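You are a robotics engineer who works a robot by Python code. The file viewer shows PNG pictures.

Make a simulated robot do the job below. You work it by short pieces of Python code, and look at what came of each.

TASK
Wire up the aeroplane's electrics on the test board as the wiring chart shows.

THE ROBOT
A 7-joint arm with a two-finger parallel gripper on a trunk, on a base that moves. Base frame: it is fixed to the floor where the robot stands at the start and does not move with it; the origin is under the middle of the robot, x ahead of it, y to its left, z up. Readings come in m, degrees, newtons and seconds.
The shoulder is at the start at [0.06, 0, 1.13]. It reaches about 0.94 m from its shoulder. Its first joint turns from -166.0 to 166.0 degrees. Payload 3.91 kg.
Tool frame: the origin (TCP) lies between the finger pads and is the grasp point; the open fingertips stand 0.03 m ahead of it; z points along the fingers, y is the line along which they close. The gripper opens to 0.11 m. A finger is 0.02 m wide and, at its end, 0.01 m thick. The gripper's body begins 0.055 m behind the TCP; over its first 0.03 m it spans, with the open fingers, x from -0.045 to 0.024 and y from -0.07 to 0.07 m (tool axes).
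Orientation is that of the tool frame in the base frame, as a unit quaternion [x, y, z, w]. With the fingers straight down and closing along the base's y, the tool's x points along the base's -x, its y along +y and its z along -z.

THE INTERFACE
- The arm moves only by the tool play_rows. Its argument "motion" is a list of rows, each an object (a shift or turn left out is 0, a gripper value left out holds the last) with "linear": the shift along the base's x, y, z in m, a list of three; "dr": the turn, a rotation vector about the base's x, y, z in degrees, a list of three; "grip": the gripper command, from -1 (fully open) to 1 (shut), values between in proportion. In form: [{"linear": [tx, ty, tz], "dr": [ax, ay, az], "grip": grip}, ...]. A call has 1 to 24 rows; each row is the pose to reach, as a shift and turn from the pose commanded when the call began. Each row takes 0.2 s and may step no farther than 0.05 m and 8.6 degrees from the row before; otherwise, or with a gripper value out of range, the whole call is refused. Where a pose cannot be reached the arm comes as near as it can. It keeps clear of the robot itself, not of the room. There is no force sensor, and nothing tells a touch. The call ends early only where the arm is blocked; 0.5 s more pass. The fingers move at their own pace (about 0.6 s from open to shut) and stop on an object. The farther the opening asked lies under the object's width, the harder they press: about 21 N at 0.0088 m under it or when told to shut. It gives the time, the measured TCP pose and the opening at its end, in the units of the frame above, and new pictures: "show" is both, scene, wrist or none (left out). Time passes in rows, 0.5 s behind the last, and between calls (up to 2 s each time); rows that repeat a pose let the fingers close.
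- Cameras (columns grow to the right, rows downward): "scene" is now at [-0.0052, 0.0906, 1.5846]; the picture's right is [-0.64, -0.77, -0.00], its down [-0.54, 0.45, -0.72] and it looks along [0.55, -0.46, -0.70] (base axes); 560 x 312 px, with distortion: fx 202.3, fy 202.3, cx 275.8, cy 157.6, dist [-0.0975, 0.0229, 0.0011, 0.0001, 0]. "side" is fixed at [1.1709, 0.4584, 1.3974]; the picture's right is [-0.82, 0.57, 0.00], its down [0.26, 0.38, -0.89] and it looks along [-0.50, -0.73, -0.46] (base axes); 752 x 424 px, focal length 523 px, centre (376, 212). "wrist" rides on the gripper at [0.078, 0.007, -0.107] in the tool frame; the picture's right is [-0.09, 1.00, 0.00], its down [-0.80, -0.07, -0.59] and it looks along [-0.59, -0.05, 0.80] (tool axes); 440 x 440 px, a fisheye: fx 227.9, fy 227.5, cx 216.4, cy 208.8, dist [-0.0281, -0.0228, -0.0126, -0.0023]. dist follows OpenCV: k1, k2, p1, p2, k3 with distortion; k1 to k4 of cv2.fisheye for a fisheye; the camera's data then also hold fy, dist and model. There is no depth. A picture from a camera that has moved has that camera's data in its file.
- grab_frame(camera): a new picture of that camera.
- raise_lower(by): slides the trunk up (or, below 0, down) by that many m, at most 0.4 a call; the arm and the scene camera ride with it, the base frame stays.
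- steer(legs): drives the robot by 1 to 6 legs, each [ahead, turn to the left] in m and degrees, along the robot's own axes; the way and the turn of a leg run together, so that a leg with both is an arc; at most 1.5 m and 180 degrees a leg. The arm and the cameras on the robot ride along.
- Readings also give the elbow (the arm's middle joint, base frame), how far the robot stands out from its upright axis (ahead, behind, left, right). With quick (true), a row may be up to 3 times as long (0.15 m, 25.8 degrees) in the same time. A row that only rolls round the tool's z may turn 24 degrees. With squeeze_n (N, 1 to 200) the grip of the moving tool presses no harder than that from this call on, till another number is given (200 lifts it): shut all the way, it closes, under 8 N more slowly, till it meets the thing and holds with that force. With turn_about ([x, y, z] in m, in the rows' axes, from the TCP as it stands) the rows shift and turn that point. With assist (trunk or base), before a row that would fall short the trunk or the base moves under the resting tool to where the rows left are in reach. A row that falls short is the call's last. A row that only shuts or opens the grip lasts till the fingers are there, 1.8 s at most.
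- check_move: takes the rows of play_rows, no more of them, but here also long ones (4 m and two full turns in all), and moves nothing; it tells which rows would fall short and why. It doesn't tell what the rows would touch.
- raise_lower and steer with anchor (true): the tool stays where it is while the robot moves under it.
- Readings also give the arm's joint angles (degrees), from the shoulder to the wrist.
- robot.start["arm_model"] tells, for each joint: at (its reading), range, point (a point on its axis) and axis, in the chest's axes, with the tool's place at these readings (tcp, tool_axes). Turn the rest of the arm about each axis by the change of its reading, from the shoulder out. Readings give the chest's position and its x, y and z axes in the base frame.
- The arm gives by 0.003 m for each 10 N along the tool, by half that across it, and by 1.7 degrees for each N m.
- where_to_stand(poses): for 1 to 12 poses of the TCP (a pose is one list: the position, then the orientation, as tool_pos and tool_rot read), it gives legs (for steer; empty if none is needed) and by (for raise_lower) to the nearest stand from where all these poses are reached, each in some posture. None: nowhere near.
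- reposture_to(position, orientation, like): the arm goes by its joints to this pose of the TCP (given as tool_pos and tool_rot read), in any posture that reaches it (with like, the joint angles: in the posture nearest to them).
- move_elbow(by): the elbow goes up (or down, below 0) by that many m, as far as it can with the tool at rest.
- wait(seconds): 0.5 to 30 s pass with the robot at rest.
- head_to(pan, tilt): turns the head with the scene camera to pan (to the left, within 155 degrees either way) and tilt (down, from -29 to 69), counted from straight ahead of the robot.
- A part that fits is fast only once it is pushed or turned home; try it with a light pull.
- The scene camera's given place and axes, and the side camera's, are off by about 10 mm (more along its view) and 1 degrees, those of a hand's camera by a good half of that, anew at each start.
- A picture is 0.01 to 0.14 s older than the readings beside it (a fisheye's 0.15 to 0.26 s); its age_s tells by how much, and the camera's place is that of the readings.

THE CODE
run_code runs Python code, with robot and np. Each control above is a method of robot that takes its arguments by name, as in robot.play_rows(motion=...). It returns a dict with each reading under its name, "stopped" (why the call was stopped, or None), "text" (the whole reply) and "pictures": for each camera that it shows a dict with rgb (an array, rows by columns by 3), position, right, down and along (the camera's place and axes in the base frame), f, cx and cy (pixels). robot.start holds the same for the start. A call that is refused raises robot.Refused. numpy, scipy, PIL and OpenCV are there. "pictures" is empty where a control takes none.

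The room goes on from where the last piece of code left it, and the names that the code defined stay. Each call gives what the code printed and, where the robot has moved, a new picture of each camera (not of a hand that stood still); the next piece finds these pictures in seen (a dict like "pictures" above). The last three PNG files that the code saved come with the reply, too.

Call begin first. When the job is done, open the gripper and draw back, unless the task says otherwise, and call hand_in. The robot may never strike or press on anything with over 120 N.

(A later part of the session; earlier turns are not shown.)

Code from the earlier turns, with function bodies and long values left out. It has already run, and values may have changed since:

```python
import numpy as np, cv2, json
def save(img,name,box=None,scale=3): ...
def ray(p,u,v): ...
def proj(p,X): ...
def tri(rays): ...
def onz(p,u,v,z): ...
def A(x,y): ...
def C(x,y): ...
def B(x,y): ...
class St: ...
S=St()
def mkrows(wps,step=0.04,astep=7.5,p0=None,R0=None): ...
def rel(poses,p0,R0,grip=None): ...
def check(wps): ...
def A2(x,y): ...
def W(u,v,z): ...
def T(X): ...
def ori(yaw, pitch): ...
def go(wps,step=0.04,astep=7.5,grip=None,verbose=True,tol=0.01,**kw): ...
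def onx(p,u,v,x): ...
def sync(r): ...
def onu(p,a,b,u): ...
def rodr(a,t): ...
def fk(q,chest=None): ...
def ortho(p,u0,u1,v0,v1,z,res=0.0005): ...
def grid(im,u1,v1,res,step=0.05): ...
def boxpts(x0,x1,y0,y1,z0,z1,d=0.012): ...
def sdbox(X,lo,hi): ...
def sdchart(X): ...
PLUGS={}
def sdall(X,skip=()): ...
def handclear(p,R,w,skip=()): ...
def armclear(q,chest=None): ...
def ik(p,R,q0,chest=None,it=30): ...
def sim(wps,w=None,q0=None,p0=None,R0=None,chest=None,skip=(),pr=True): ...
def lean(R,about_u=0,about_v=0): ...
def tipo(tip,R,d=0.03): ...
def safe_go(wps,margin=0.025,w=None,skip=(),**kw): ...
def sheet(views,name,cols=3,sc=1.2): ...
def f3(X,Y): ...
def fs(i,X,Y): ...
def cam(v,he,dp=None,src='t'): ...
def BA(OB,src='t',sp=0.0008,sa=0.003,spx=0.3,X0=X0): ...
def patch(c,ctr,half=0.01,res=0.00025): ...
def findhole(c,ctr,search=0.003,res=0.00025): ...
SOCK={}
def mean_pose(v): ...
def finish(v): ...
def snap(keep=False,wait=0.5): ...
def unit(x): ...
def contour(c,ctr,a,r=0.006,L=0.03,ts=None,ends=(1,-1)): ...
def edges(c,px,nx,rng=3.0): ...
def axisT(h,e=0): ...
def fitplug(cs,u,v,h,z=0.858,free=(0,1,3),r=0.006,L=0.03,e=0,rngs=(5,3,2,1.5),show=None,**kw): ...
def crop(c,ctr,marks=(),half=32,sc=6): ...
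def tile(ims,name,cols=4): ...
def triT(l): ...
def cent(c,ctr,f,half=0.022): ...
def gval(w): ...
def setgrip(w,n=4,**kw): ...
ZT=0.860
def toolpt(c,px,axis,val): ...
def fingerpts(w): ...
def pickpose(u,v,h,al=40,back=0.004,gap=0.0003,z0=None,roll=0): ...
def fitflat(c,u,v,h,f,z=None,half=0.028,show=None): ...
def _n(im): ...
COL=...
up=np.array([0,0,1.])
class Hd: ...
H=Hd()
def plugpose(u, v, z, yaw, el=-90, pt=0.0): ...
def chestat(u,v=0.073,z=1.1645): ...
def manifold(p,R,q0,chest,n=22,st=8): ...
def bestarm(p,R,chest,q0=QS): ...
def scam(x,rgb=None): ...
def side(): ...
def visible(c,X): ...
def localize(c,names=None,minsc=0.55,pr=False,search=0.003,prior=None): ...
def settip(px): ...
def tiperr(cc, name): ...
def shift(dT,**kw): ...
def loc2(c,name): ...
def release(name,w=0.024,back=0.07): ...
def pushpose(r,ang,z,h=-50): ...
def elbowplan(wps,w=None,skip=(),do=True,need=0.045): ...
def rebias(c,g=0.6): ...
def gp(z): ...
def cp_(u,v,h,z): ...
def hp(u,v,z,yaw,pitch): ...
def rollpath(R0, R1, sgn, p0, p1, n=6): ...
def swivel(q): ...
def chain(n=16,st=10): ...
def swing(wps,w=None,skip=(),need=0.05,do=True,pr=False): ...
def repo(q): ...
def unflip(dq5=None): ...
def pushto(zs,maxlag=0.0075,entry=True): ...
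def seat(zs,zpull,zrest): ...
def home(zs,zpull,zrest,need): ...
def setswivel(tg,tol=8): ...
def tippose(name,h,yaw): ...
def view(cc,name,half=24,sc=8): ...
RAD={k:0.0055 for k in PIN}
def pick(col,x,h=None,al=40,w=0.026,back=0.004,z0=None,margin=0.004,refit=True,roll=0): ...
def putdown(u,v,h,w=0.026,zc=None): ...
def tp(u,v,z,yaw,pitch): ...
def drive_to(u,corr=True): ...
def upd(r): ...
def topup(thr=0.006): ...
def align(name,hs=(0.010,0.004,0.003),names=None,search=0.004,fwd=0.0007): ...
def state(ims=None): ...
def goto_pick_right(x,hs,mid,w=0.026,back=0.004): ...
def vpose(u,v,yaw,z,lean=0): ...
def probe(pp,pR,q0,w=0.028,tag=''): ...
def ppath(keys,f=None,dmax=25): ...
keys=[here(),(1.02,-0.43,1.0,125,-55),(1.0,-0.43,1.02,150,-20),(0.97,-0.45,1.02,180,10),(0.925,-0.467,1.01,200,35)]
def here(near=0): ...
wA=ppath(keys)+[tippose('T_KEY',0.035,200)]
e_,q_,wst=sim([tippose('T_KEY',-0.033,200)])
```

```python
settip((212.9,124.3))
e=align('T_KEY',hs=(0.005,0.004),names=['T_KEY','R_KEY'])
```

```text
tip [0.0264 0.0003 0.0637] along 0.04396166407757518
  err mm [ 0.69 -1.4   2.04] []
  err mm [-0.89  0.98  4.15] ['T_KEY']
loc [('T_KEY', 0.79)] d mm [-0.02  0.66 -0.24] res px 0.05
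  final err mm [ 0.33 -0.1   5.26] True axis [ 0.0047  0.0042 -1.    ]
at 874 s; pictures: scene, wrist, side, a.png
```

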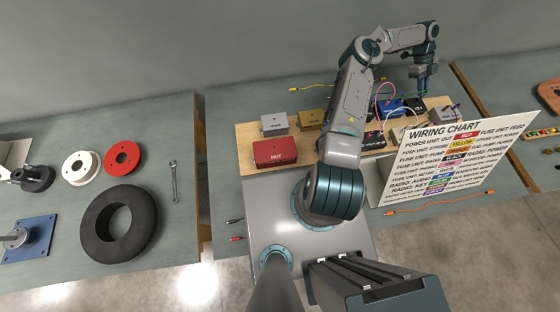

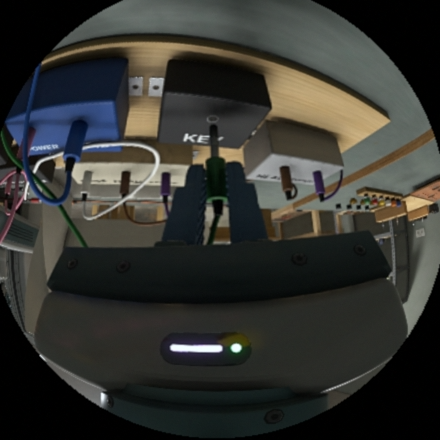

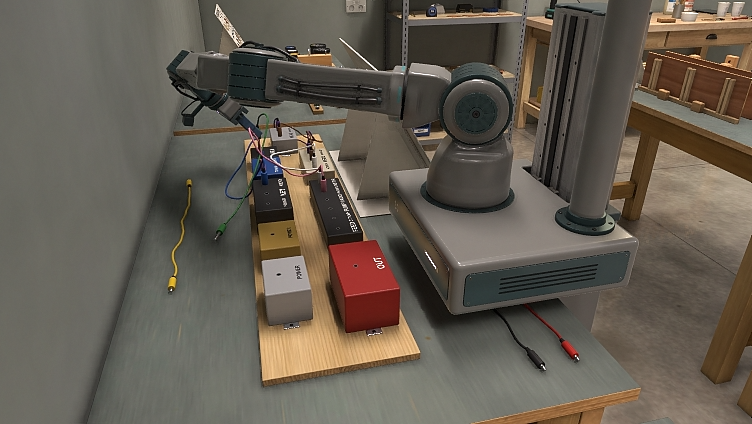

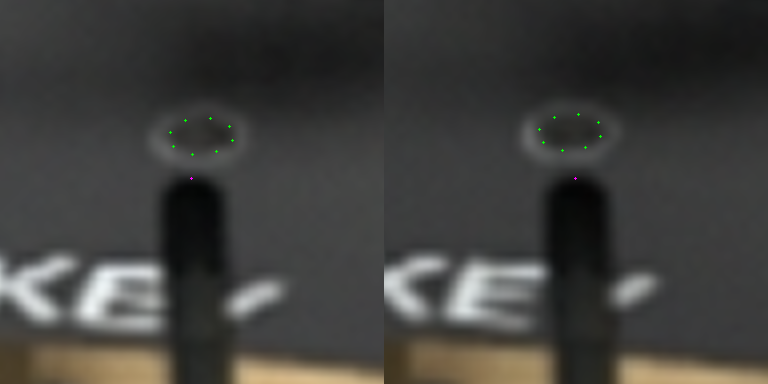

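```python
e,cm=pushto([0.002,0,-0.003,-0.006,-0.011,-0.017],maxlag=0.004)
```

```text
cmd [0. 0. 2.] true [-0.5  0.5  1.4] lag -0.6 w 0.0126 n 0
  cmd [0. 0. 0.] true [-0.2  0.7 -0.7] lag -0.7 w 0.0126 n 0
  cmd [ 0.  0. -3.] true [ 1.  -0.2 -3.7] lag -0.7 w 0.0126 n 0
  cmd [ 0.  0. -6.] true [-0.4 -0.9 -6.2] lag -0.2 w 0.0126 n 0
  cmd [  0.   0. -11.] true [ -0.5   0.  -10.1] lag 0.9 w 0.0126 n 0
  cmd [  0.   0. -17.] true [ -0.7   0.1 -14.1] lag 2.9 w 0.0126 n 0
at 882 s; pictures: scene, wrist, side, b.png
```

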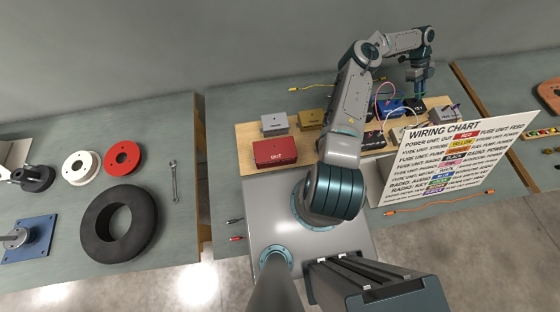

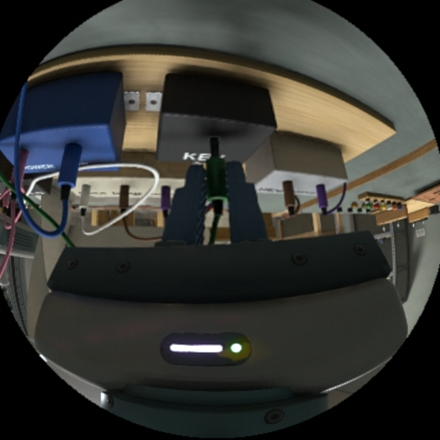

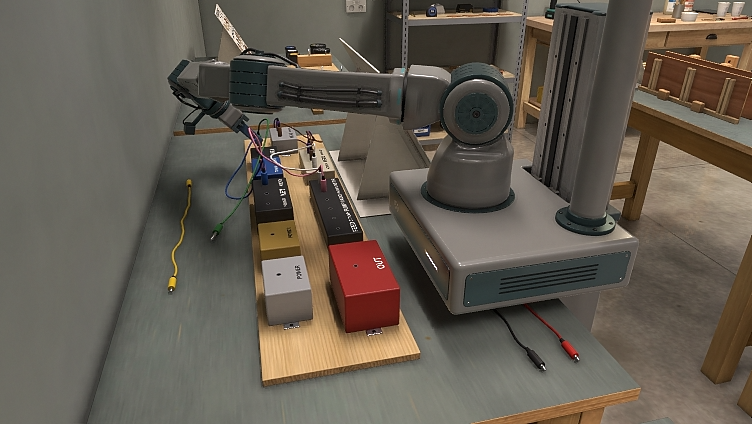

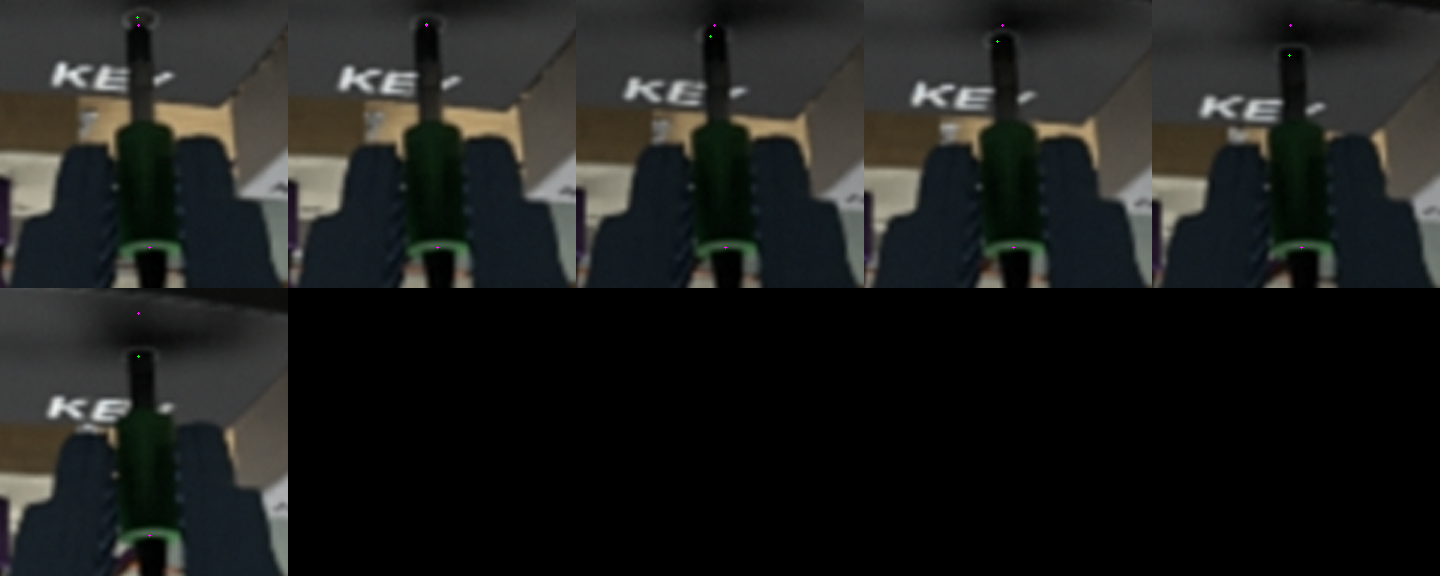

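```python
ok=home([-0.023,-0.028,-0.032,-0.035,-0.037],-0.0275,-0.030,-0.0285);print(ok)
```

```text
cmd [  0.   0. -23.] true [  0.1   0.3 -19.9] lag 3.1 w 0.0126 n 0
  cmd [  0.   0. -28.] true [ -0.5  -0.4 -21.7] lag 6.3 w 0.0126 n 0
  cmd [  0.   0. -32.] true [ -0.7  -0.2 -26.4] lag 5.6 w 0.0126 n 0
  cmd [  0.   0. -35.] true [ -0.5  -0.7 -30.1] lag 4.9 w 0.0126 n 0
  cmd [  0.   0. -37.] true [ -0.4  -0.9 -31.5] lag 5.5 w 0.0126 n 0
  cmd [  0.    0.  -27.5] true [ -0.3  -0.2 -31.3] lag -3.8 w 0.0126 n 0
  cmd [  0.   0. -30.] true [  0.4   0.1 -31.9] lag -1.9 w 0.0126 n 0
True
at 891 s; pictures: scene, wrist, side, b1.png
```

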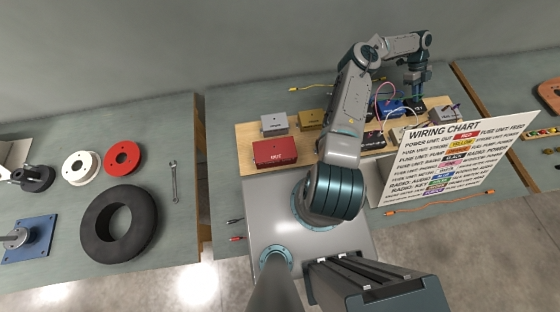

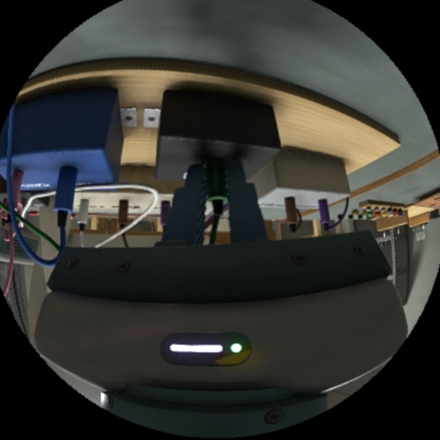

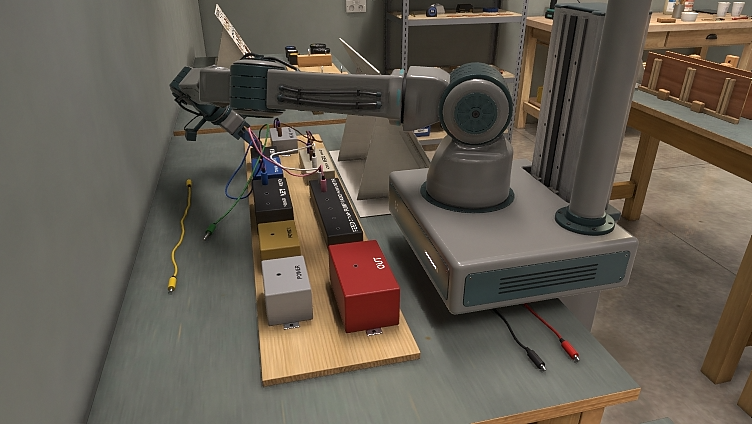

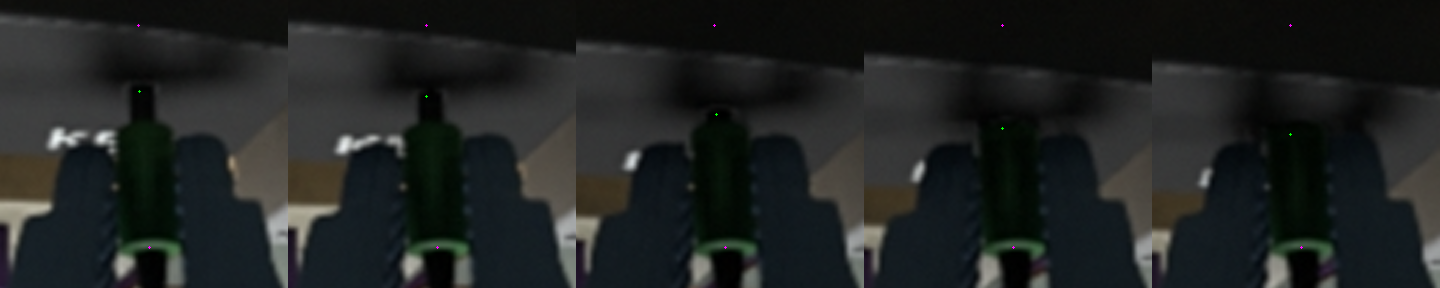

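```python
pushto([-0.037,-0.0385,-0.0395,-0.032],entry=False,maxlag=0.0095)
```

```text
cmd [  0.   0. -37.] true [ -1.1  -0.1 -31.5] lag 5.5 w 0.0126 n 0
  cmd [  0.    0.  -38.5] true [ -1.2  -0.1 -31.5] lag 7.0 w 0.0126 n 0
  cmd [  0.    0.  -39.5] true [ -1.3   0.2 -31.8] lag 7.7 w 0.0126 n 0
  cmd [  0.   0. -32.] true [ -1.    0.1 -32.1] lag -0.1 w 0.0126 n 0
at 896 s; pictures: scene, wrist, side, b.png
```

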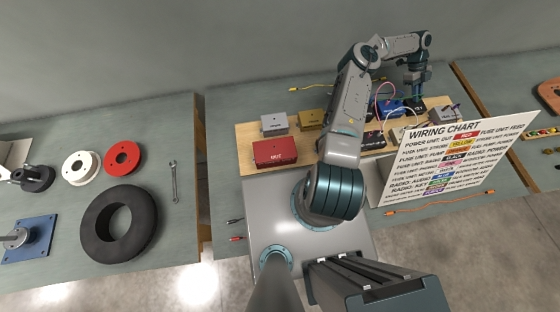

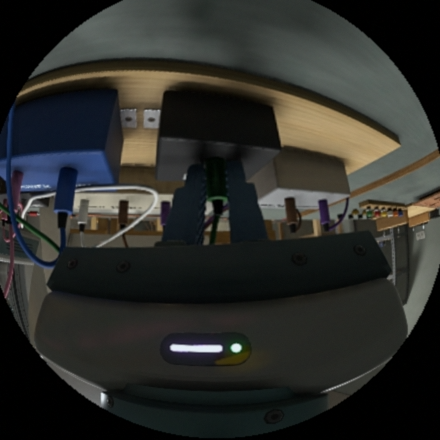

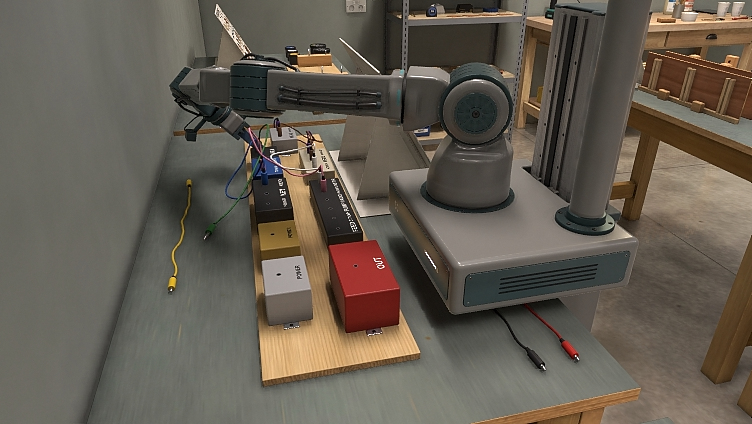

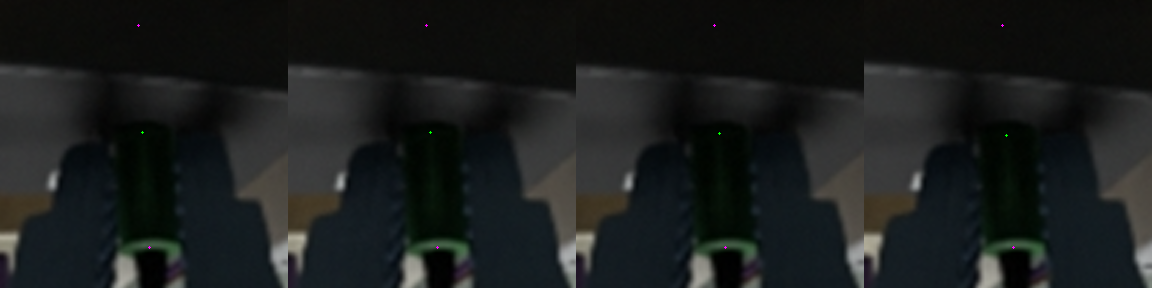

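```python
setgrip(0.026,4)
p0=S.cp.copy();yw=200
wo=[(p0+W(0.02,0.007,0.022),ori(yw,34)),(p0+W(0.045,0.015,0.06),ori(yw,25)),(p0+W(0.065,0.025,0.13),ori(yw,15))]
sim(wo)
if safe_go(wo,step=0.012,astep=4,margin=0.002):
    PLUGS['T_KEY']=SOCK['T_KEY'].copy()
    c=snap();s=side();save(s['rgb'],'s.png',(150,60,370,280),4);save(c['rgb'],'w.png',scale=2)
```

```text
sim: ikerr 0.0 q [  23.   71.  -68.   50. -134.  -87.  -88.] {'finger': (0.0142, 'talk'), 'body': (0.0533, 'plug I_AUD'), 'cam': (0.0344, 'wall'), 'wrist': (0.0426, 'wall'), 'arm': (0.0505, 'wall')}
at T [ 0.99   -0.4365  1.0766] err mm [ 0.3 -1.2  1.2] 0.32 w 0.0258 q [  23.5   70.4  -67.8   50.3 -133.8  -87.   -88.2]
at 901 s; pictures: scene, wrist, side, s.png, w.png
```

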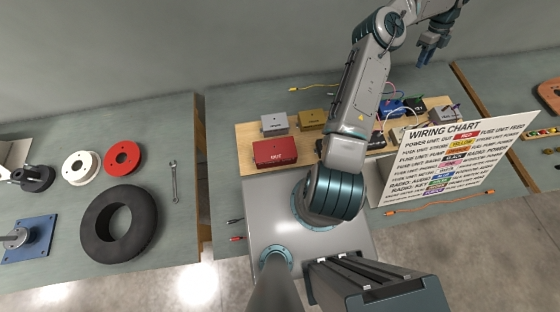

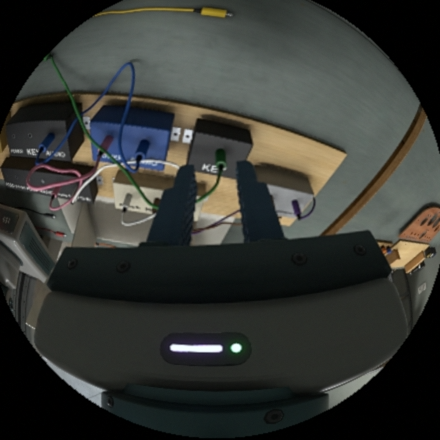

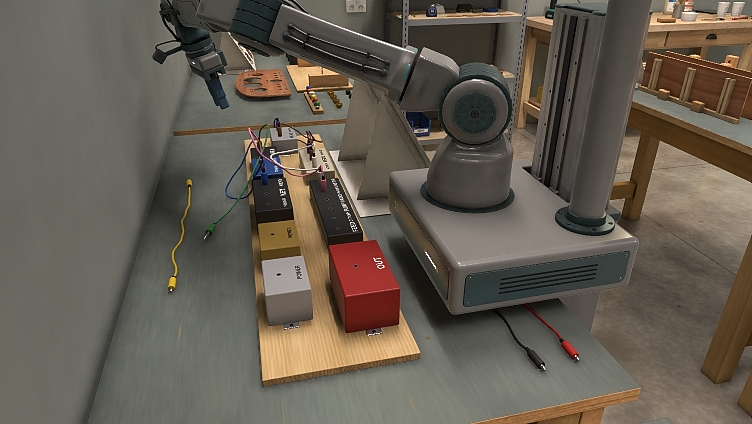

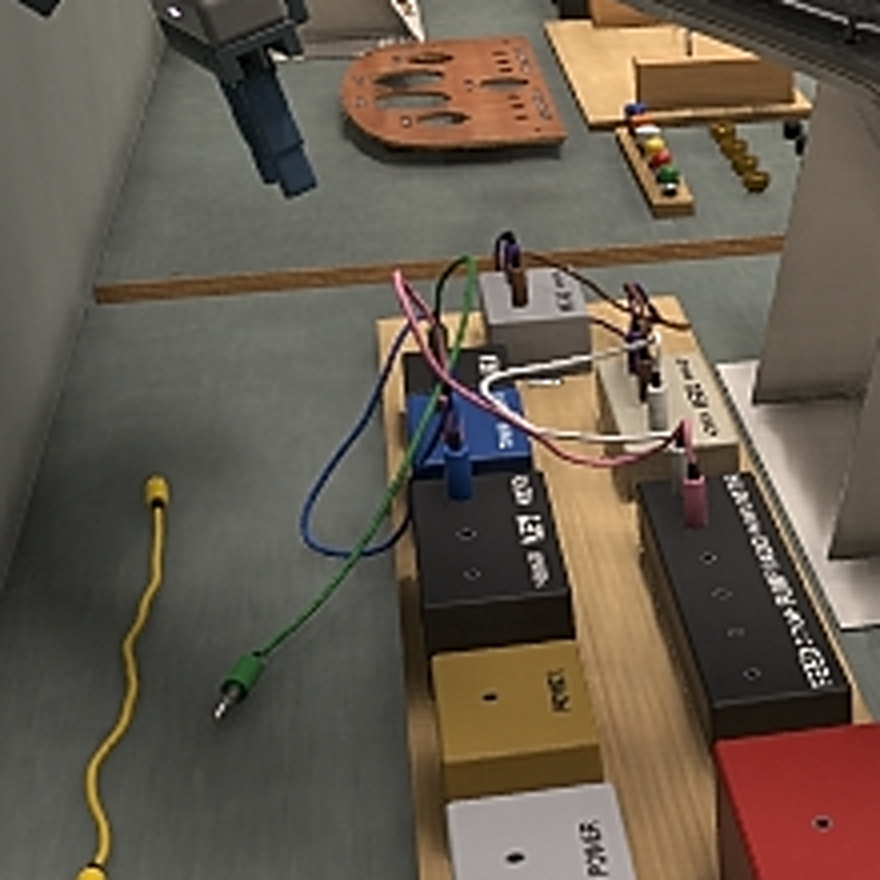

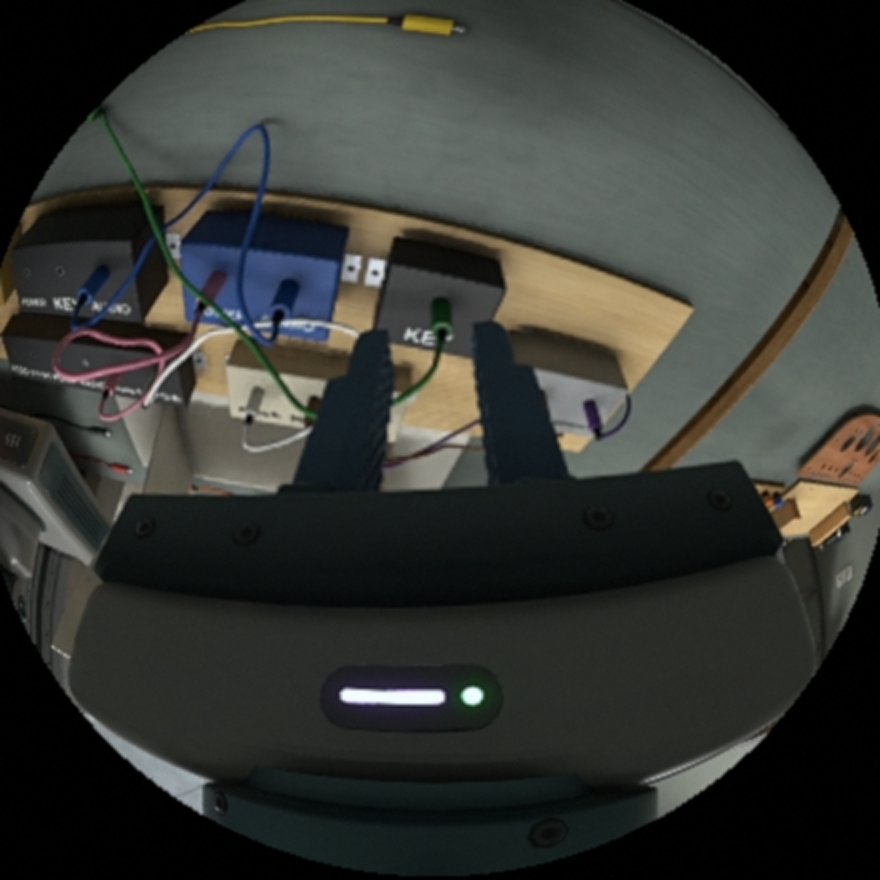

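```python
topup(0.003)
k0=here(200)
keys=[k0,(1.0,-0.44,1.06,150,-20),(1.02,-0.44,1.04,125,-55),(1.015,-0.49,1.01,100,-55),(1.01,-0.50,0.99,85,-45),(1.0,-0.42,1.07,60,-20),(1.0,-0.33,1.10,0,0),(1.02,-0.2,1.06,-90,0),(1.03,-0.16,1.0,-100,-10)]
for i in range(2,len(keys)+1): sim(ppath(keys[:i]))
```

```text
sim: ikerr 0.0 q [  17.   59.  -66.   79. -108.  -65.  -61.] {'finger': (0.111, 'plug I_AUD'), 'body': (0.114, 'wall'), 'cam': (0.0388, 'wall'), 'wrist': (0.0642, 'wall'), 'arm': (0.0621, 'chart')}
sim: ikerr 0.0001 q [  2.  60. -64. 107. -44. -34. -93.] {'finger': (0.111, 'plug I_AUD'), 'body': (0.0898, 'plug I_AUD'), 'cam': (0.0388, 'wall'), 'wrist': (0.0642, 'wall'), 'arm': (0.0621, 'chart')}
sim: ikerr 0.0001 q [ 10.  61. -50.  92. -47.   0. -78.] {'finger': (0.0939, 'plug T_KEY'), 'body': (0.0826, 'plug I_AUD'), 'cam': (0.0388, 'wall'), 'wrist': (0.0642, 'wall'), 'arm': (0.0621, 'chart')}
sim: ikerr 0.0001 q [ 28.  56. -23.  78. -41.  29. -89.] {'finger': (0.0835, 'plug T_KEY'), 'body': (0.0826, 'plug I_AUD'), 'cam': (0.0388, 'wall'), 'wrist': (0.0642, 'wall'), 'arm': (0.0621, 'chart')}
sim: ikerr 0.0001 q [ 38.  47.  -7.  67. -17.  63. -95.] {'finger': (0.0835, 'plug T_KEY'), 'body': (0.0794, 'wall'), 'cam': (0.0388, 'wall'), 'wrist': (0.0552, 'wall'), 'arm': (0.0621, 'chart')}
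sim: ikerr 0.0001 q [ 36.  37. -11.  78.   7.  66. -48.] {'finger': (0.0835, 'plug T_KEY'), 'body': (0.0794, 'wall'), 'cam': (0.0388, 'wall'), 'wrist': (0.0539, 'wall'), 'arm': (0.062, 'wall')}
sim: ikerr 0.0002 q [  9.  34. -30.  96.  20.  56.  44.] {'finger': (0.0835, 'plug T_KEY'), 'body': (0.0794, 'wall'), 'cam': (0.0388, 'wall'), 'wrist': (0.0539, 'wall'), 'arm': (0.062, 'wall')}
sim: ikerr 0.0002 q [ 13.  39. -25.  98.  31.  55.  47.] {'finger': (0.0835, 'plug T_KEY'), 'body': (0.075, 'wall'), 'cam': (0.0388, 'wall'), 'wrist': (0.0539, 'wall'), 'arm': (0.062, 'wall')}
at 901 s; pictures: none, as the robot has not moved
```

```python
ok=True
for i in range(len(keys)-1):
    ok=safe_go(ppath(keys[i:i+2]),step=0.03,astep=4 if i in(2,3) else 7,margin=0.025)
    if not ok: break
if ok:
    c=snap();save(ortho(c,0.93,1.12,-0.26,-0.04,ZT+0.0065,0.00025),'o.png',scale=1)
    s=side();X=T(onz(s,150+243/4,60+678/4,ZT+0.0065));print(X)
    sh=[];x,sc=fitflat(c,X[0],X[1],60,COL['green'],z=ZT+RAD['green'],show=sh);print(x,sc);tile(sh,'a.png')
```

```text
at T [ 0.9924 -0.4368  1.0892] err mm [-0.1 -1.   0.3] 0.45 w 0.0258 q [  17.5   59.7  -66.7   78.9 -106.8  -65.8  -61.5]
at T [ 1.0058 -0.4216  1.059 ] err mm [-0.6 -0.8  0.3] 0.18 w 0.0258 q [  1.5  61.2 -65.5 106.3 -45.  -34.5 -91.2]
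at T [ 1.0096 -0.4673  1.0282] err mm [-1.2 -0.5 -0.5] 0.38 w 0.0258 q [  9.7  60.6 -50.5  92.2 -48.8  -0.1 -75.8]
at T [ 1.0104 -0.4806  1.0129] err mm [-1.2 -0.5  0.3] 0.35 w 0.0258 q [ 27.9  55.7 -23.   78.  -41.1  28.2 -88.8]
at T [ 1.0048 -0.412   1.0984] err mm [ 0.5  0.6 -0.5] 0.15 w 0.0258 q [ 38.4  46.8  -6.4  67.1 -16.6  62.6 -95.5]
at T [ 0.9979 -0.3307  1.1317] err mm [-0.3 -0.8  1.6] 0.27 w 0.0258 q [ 36.5  37.2 -10.2  77.4   6.5  65.8 -47.3]
at T [ 1.0184 -0.1974  1.0908] err mm [-1.7  0.8  0.7] 0.32 w 0.0258 q [  9.9  33.8 -29.1  95.3  18.8  56.1  44.6]
at T [ 1.0294 -0.164   1.031 ] err mm [-0.  -0.6  1.1] 0.26 w 0.0258 q [ 13.3  38.9 -24.2  97.1  29.9  54.9  47.9]
[ 1.0271 -0.1517  0.8665]
[ 1.0261 -0.1547 75.    ] 0.61
at 919 s; pictures: scene, wrist, side, o.png, a.png
```

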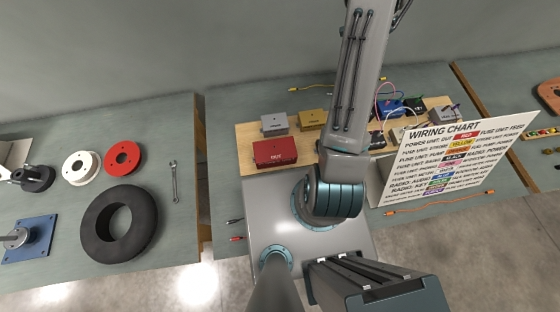

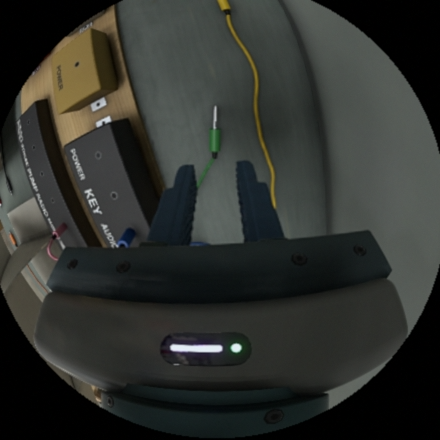

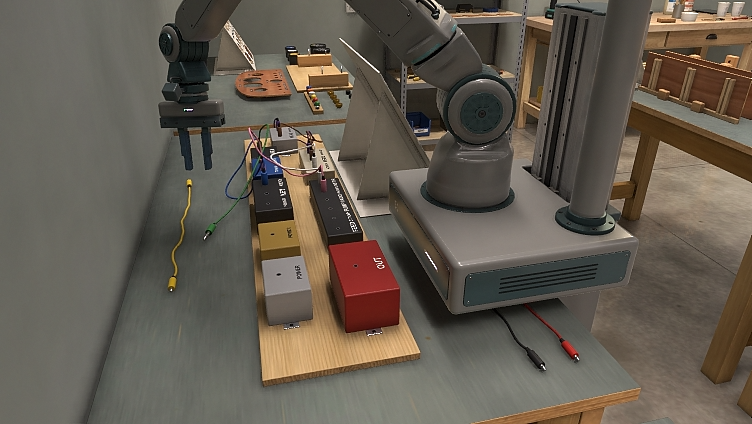

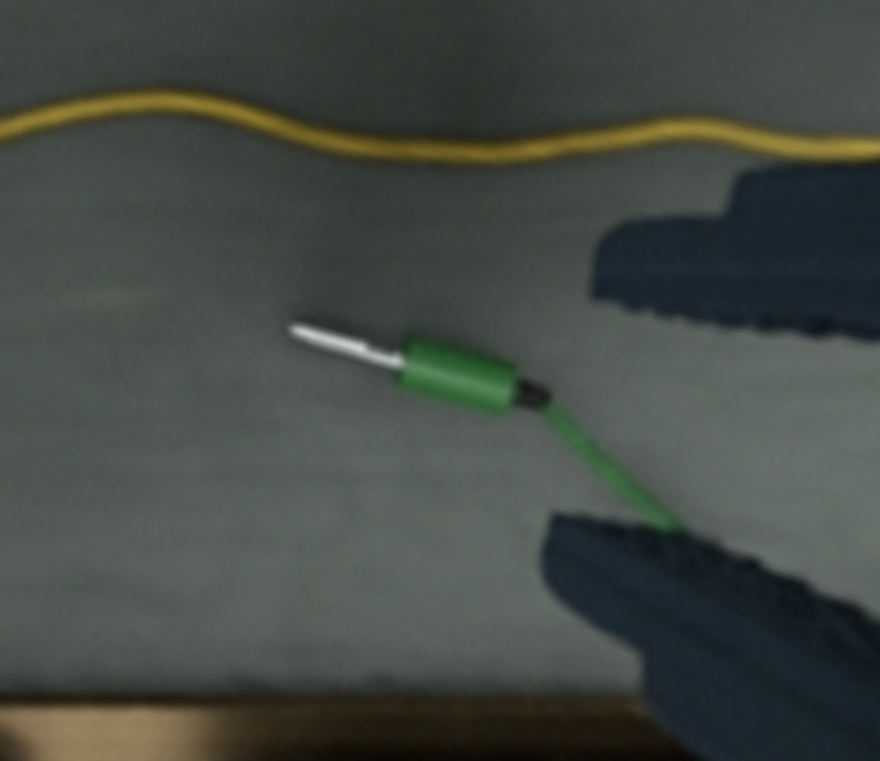

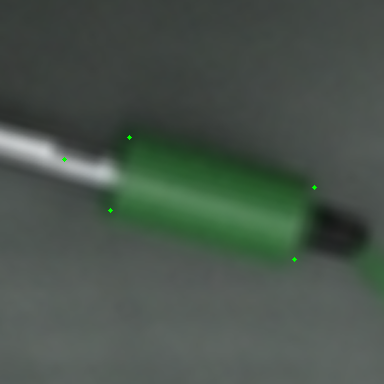

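```python
x=np.array([1.0261,-0.1547,74.])
for h in(76,82,86,90):
    pp,pR=pickpose(x[0],x[1],h);e,q,wst=sim([(pp+0.07*up,pR),(pp,pR)],w=0.028,pr=False);wst.pop('finger');print(h,round(e,4),np.round(q),wst)
for yw in(-100,-120,-140,-160,-180):
    print(yw,end=' ');sim([hp(0.97,-0.16,1.03,yw,10),tippose('R_KEY',0.025,yw),tippose('R_KEY',-0.033,yw)],w=0.013)
```

```text
76 0.0 [39. 65. -7. 83. 51. 74. 26.] {'body': (0.0144, 'radio'), 'cam': (0.0919, 'wall'), 'wrist': (0.0204, 'plug I_POW'), 'arm': (0.0284, 'plug I_POW')}
82 0.0 [38. 67. -8. 79. 47. 77. 26.] {'body': (0.0243, 'radio'), 'cam': (0.0921, 'wall'), 'wrist': (0.0359, 'plug I_POW'), 'arm': (0.0321, 'chart')}
86 0.0 [37. 68. -8. 76. 45. 80. 25.] {'body': (0.0281, 'table'), 'cam': (0.0922, 'wall'), 'wrist': (0.0467, 'plug I_POW'), 'arm': (0.0317, 'chart')}
90 0.0 [37. 69. -8. 73. 42. 82. 25.] {'body': (0.0281, 'table'), 'cam': (0.0923, 'wall'), 'wrist': (0.0577, 'plug I_POW'), 'arm': (0.0317, 'chart')}
-100 sim: ikerr 0.0 q [-30.  54. -53. 129.   1.  13.  90.] {'finger': (0.0031, 'radio'), 'body': (0.0592, 'radio'), 'cam': (0.0451, 'pump'), 'wrist': (0.0832, 'wall'), 'arm': (0.0912, 'wall')}
-120 sim: ikerr 0.0 q [-26.  56. -52. 119.   5.  32. 101.] {'finger': (0.0031, 'radio'), 'body': (0.0592, 'radio'), 'cam': (0.0631, 'pump'), 'wrist': (0.08, 'wall'), 'arm': (0.088, 'wall')}
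-140 sim: ikerr 0.0 q [-20.  59. -51. 109.  10.  48. 111.] {'finger': (0.0031, 'radio'), 'body': (0.0597, 'radio'), 'cam': (0.0709, 'wall'), 'wrist': (0.0721, 'wall'), 'arm': (0.0801, 'wall')}
-160 sim: ikerr 0.0 q [-13.  61. -50. 101.  15.  63. 120.] {'finger': (0.0031, 'radio'), 'body': (0.0647, 'radio'), 'cam': (0.056, 'wall'), 'wrist': (0.0455, 'wall'), 'arm': (0.0536, 'wall')}
-180 sim: ikerr 0.0 q [ -6.  63. -49.  94.  21.  75. 131.] {'finger': (0.0031, 'radio'), 'body': (0.0552, 'plug R_AUD'), 'cam': (0.0502, 'wall'), 'wrist': (0.0362, 'wall'), 'arm': (0.0443, 'wall')}
at 919 s; pictures: none, as the robot has not moved
```

```python
setswivel(35);topup(0.003)
pp,pR=pickpose(x[0],x[1],82)
if safe_go([(pp+0.07*up,pR)],step=0.02,margin=0.02):
    ok=pick('green',x,h=82,w=0.028,back=0.003);print(ok)
```

```text
swivel 33 [ -2.5  46.9 -48.5  97.4  48.3  63.6  34.8]
at T [ 1.0231 -0.1751  0.957 ] err mm [-0.1 -0.  -0.2] 0.2 w 0.0258 q [ 24.4  62.2 -29.6  82.4  60.7  91.2  21.1]
fit [ 1.0278 -0.153  75.5   ] 0.66
at pick: off [ 0.4 -0.3  0.4]
width 0.0128
in hand [-0.0025 -0.0001  0.0296] heading off 0.0 0.71
tip px [[212.985  125.7617]] (crop: col=171+x/5, row=120+y/5)
True
at 931 s; pictures: scene, wrist, side, a.png
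```

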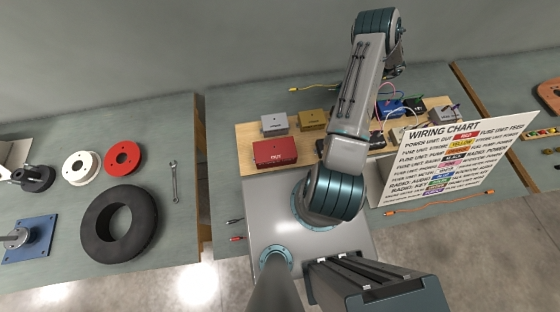

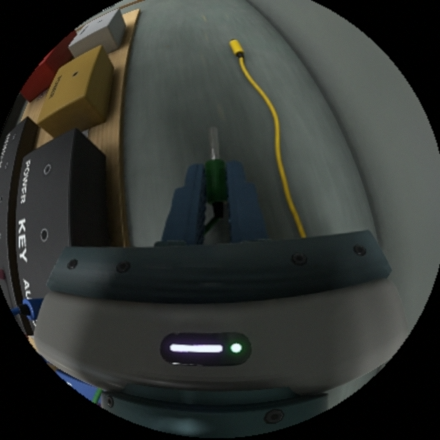

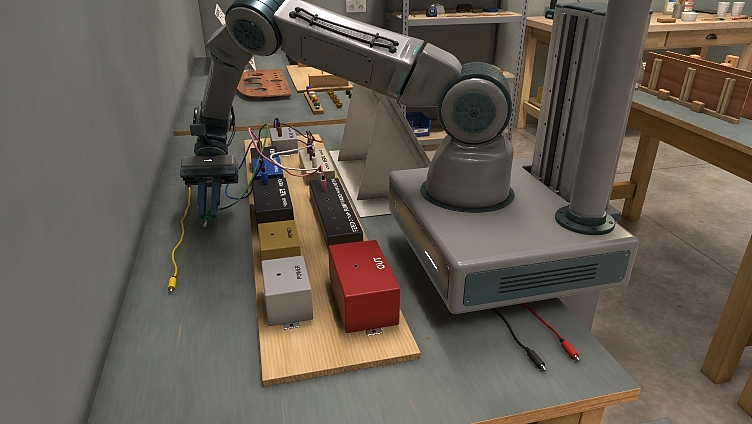

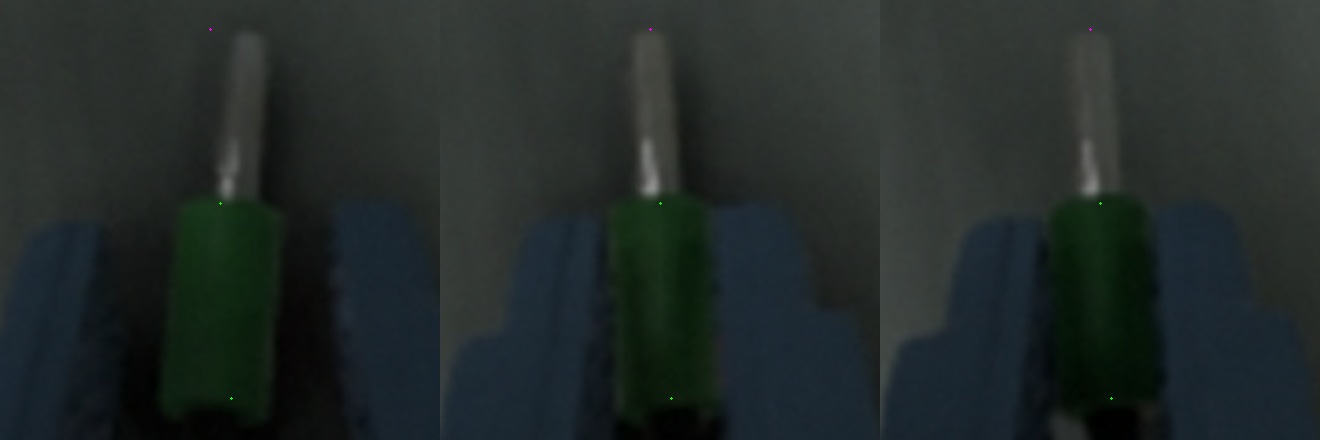

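```python
settip((213.0,126.4));H.c=H.tip-0.044*H.a
yw=-135
keys=[here(-98),(1.02,-0.165,0.96,-98,-45),(1.0,-0.18,1.01,-110,-5),(0.95,-0.175,1.02,-128,30)]
wA=ppath(keys)+[tippose('R_KEY',0.035,yw),tippose('R_KEY',0.025,yw)]
sim(wA);sim(wA+[tippose('R_KEY',-0.033,yw)])
if safe_go(wA,step=0.02,astep=6,margin=0.02):
    c=snap();s=side();save(s['rgb'],'s.png',(150,60,370,280),4);save(c['rgb'],'w.png',scale=2)
```

```text
tip [0.0251 0.0003 0.0625] along 0.04290626954025057
sim: ikerr 0.0001 q [-34.  69. -75. 112.  32.  56.  83.] {'finger': (0.0398, 'plug R_AUD'), 'body': (0.0418, 'radio'), 'cam': (0.0809, 'wall'), 'wrist': (0.0716, 'wall'), 'arm': (0.0744, 'chart')}
sim: ikerr 0.0001 q [-31.  74. -69. 112.  37.  52.  85.] {'finger': (0.0013, 'radio'), 'body': (0.0418, 'radio'), 'cam': (0.0809, 'wall'), 'wrist': (0.0716, 'wall'), 'arm': (0.0744, 'chart')}
at T [ 0.9201 -0.1563  1.0164] err mm [-0.8  0.6  0.2] 0.46 w 0.0128 q [-33.5  69.2 -74.8 112.   31.8  56.3  83.1]
at 937 s; pictures: scene, wrist, side, s.png, w.png
```

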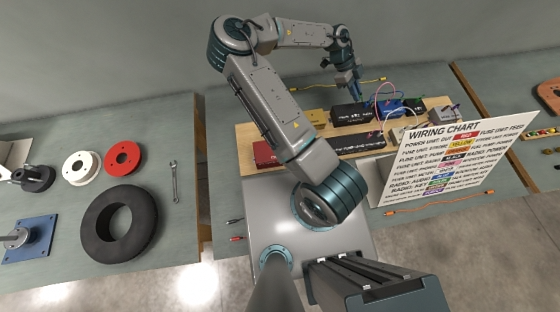

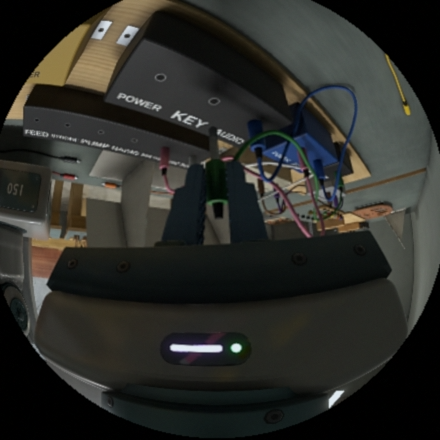

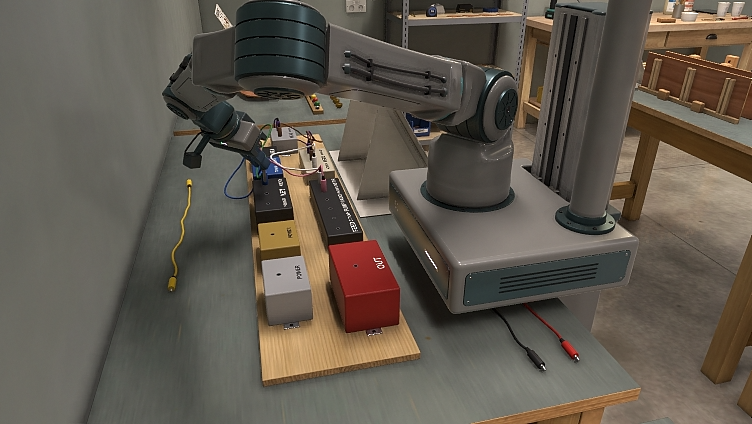

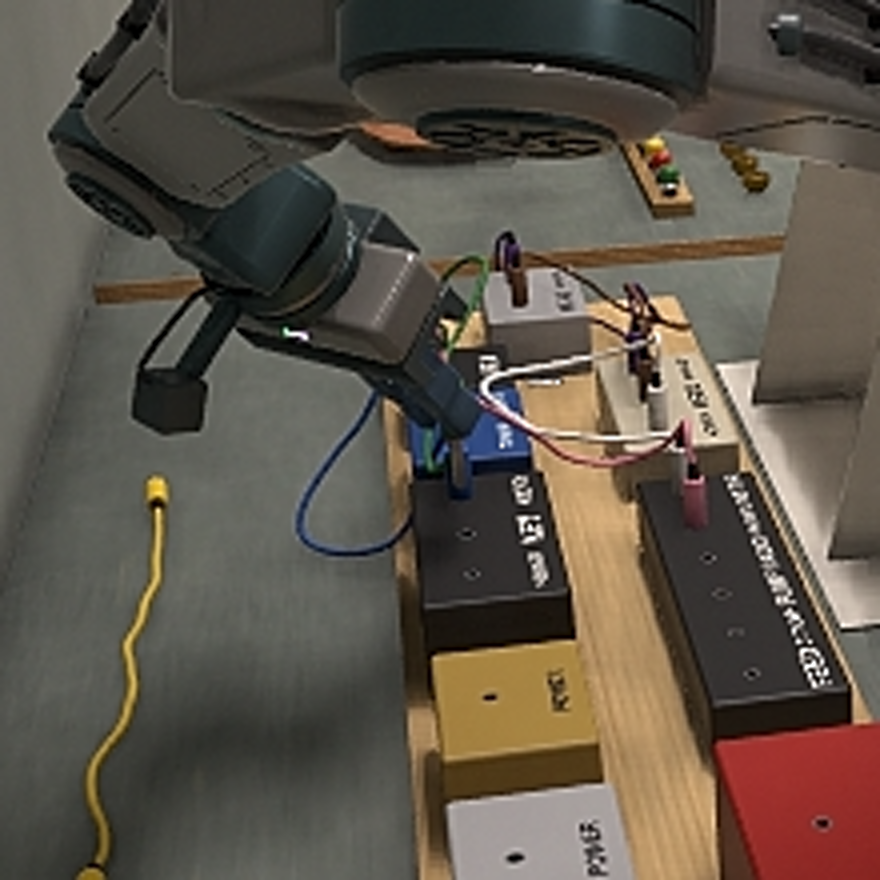

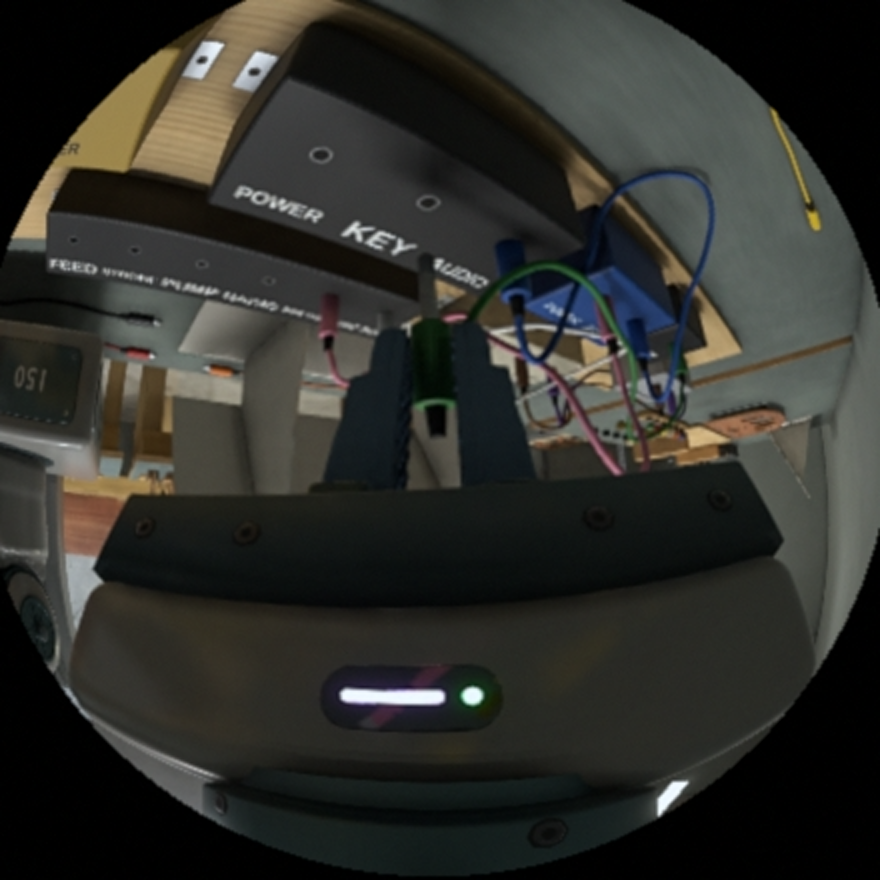

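```python
e=align('R_KEY',hs=(0.010,0.005,0.004),names=['R_KEY','R_POW','F_PUMP','F_RADIO'])
if np.abs(e[:2]).max()<0.0013: e,cm=pushto([0.002,0,-0.003,-0.006,-0.011],maxlag=0.004)
```

```text
err mm [-0.29  1.99 26.09] ['R_KEY', 'R_POW', 'F_PUMP']
  err mm [-0.18 -0.32  9.23] ['R_KEY', 'R_POW', 'F_PUMP', 'F_RADIO']
  err mm [ 0.85 -0.49  5.01] ['R_KEY', 'R_POW', 'F_PUMP', 'F_RADIO']
loc [('R_KEY', 0.72), ('R_POW', 0.93), ('F_PUMP', 0.67), ('F_RADIO', 0.65)] d mm [-0.56  0.27  0.58] res px 0.3
  final err mm [-0.13 -0.12  4.6 ] True axis [-0.0035 -0.0013 -1.    ]
  cmd [0. 0. 2.] true [0.5 0.4 2.5] lag 0.5 w 0.0128 n 2
  cmd [0. 0. 0.] true [0.4 0.3 0.2] lag 0.2 w 0.0128 n 3
  cmd [ 0.  0. -3.] true [ 0.6  0.5 -2.5] lag 0.5 w 0.0128 n 3
  cmd [ 0.  0. -6.] true [-0.1 -0.9 -5.5] lag 0.5 w 0.0128 n 3
  cmd [  0.   0. -11.] true [ -0.7  -1.2 -10.9] lag 0.1 w 0.0128 n 3
at 947 s; pictures: scene, wrist, side, a.png, b.png
```

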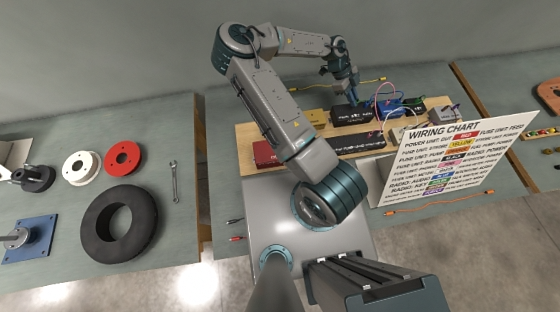

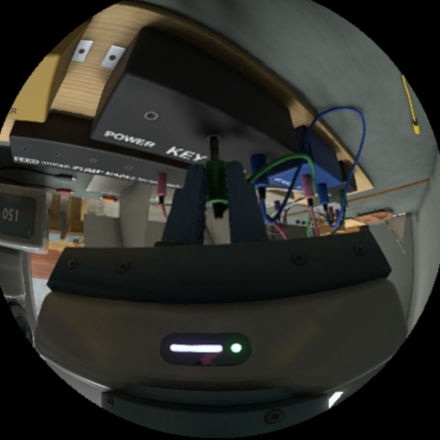

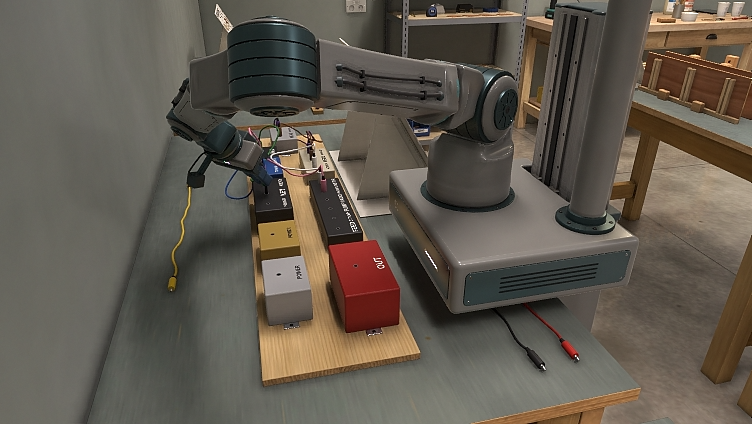

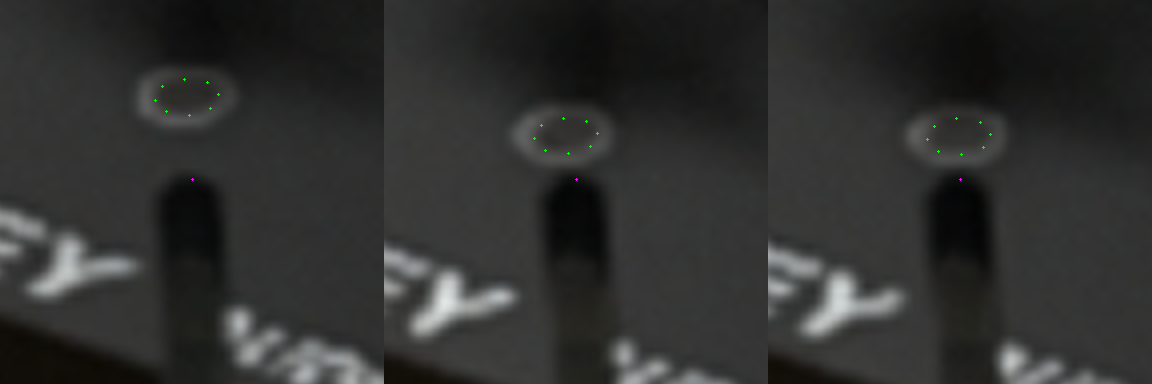

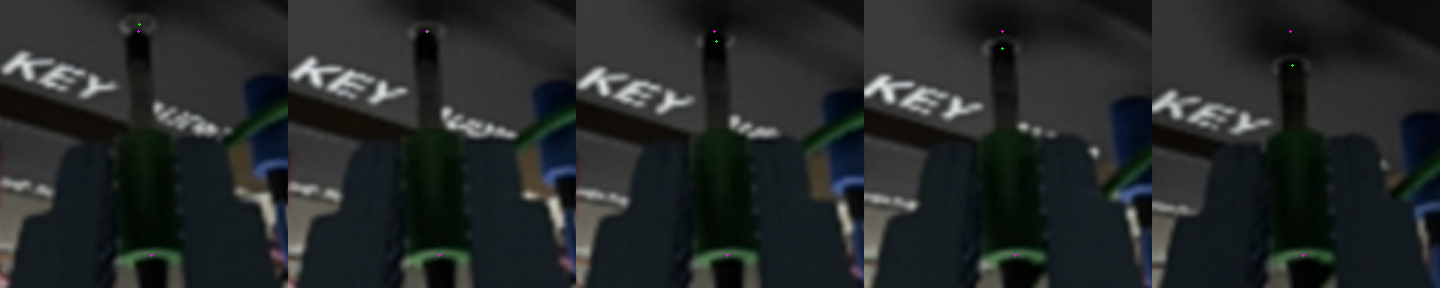

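```python
ok=home([-0.017,-0.023,-0.028,-0.032,-0.035,-0.037,-0.038],-0.0275,-0.030,-0.0285);print(ok)
```

```text
cmd [  0.   0. -17.] true [  0.1  -0.7 -15.2] lag 1.8 w 0.0128 n 1
  cmd [  0.   0. -23.] true [ -0.3  -1.  -19.9] lag 3.1 w 0.0128 n 3
  cmd [  0.   0. -28.] true [ -0.7  -1.1 -24. ] lag 4.0 w 0.0128 n 1
  cmd [  0.   0. -32.] true [ -0.7  -1.1 -28. ] lag 4.0 w 0.0128 n 2
  cmd [  0.   0. -35.] true [ -0.9  -1.2 -31.2] lag 3.8 w 0.0128 n 2
  cmd [  0.   0. -37.] true [ -0.8  -1.2 -31.5] lag 5.5 w 0.0128 n 1
  cmd [  0.   0. -38.] true [ -0.8  -1.1 -31.5] lag 6.5 w 0.0128 n 2
  cmd [  0.    0.  -27.5] true [ -1.   -1.2 -30.2] lag -2.7 w 0.0128 n 3
  cmd [  0.   0. -30.] true [ -1.2  -1.2 -30.2] lag -0.2 w 0.0128 n 3
True
at 958 s; pictures: scene, wrist, side, b1.png
```

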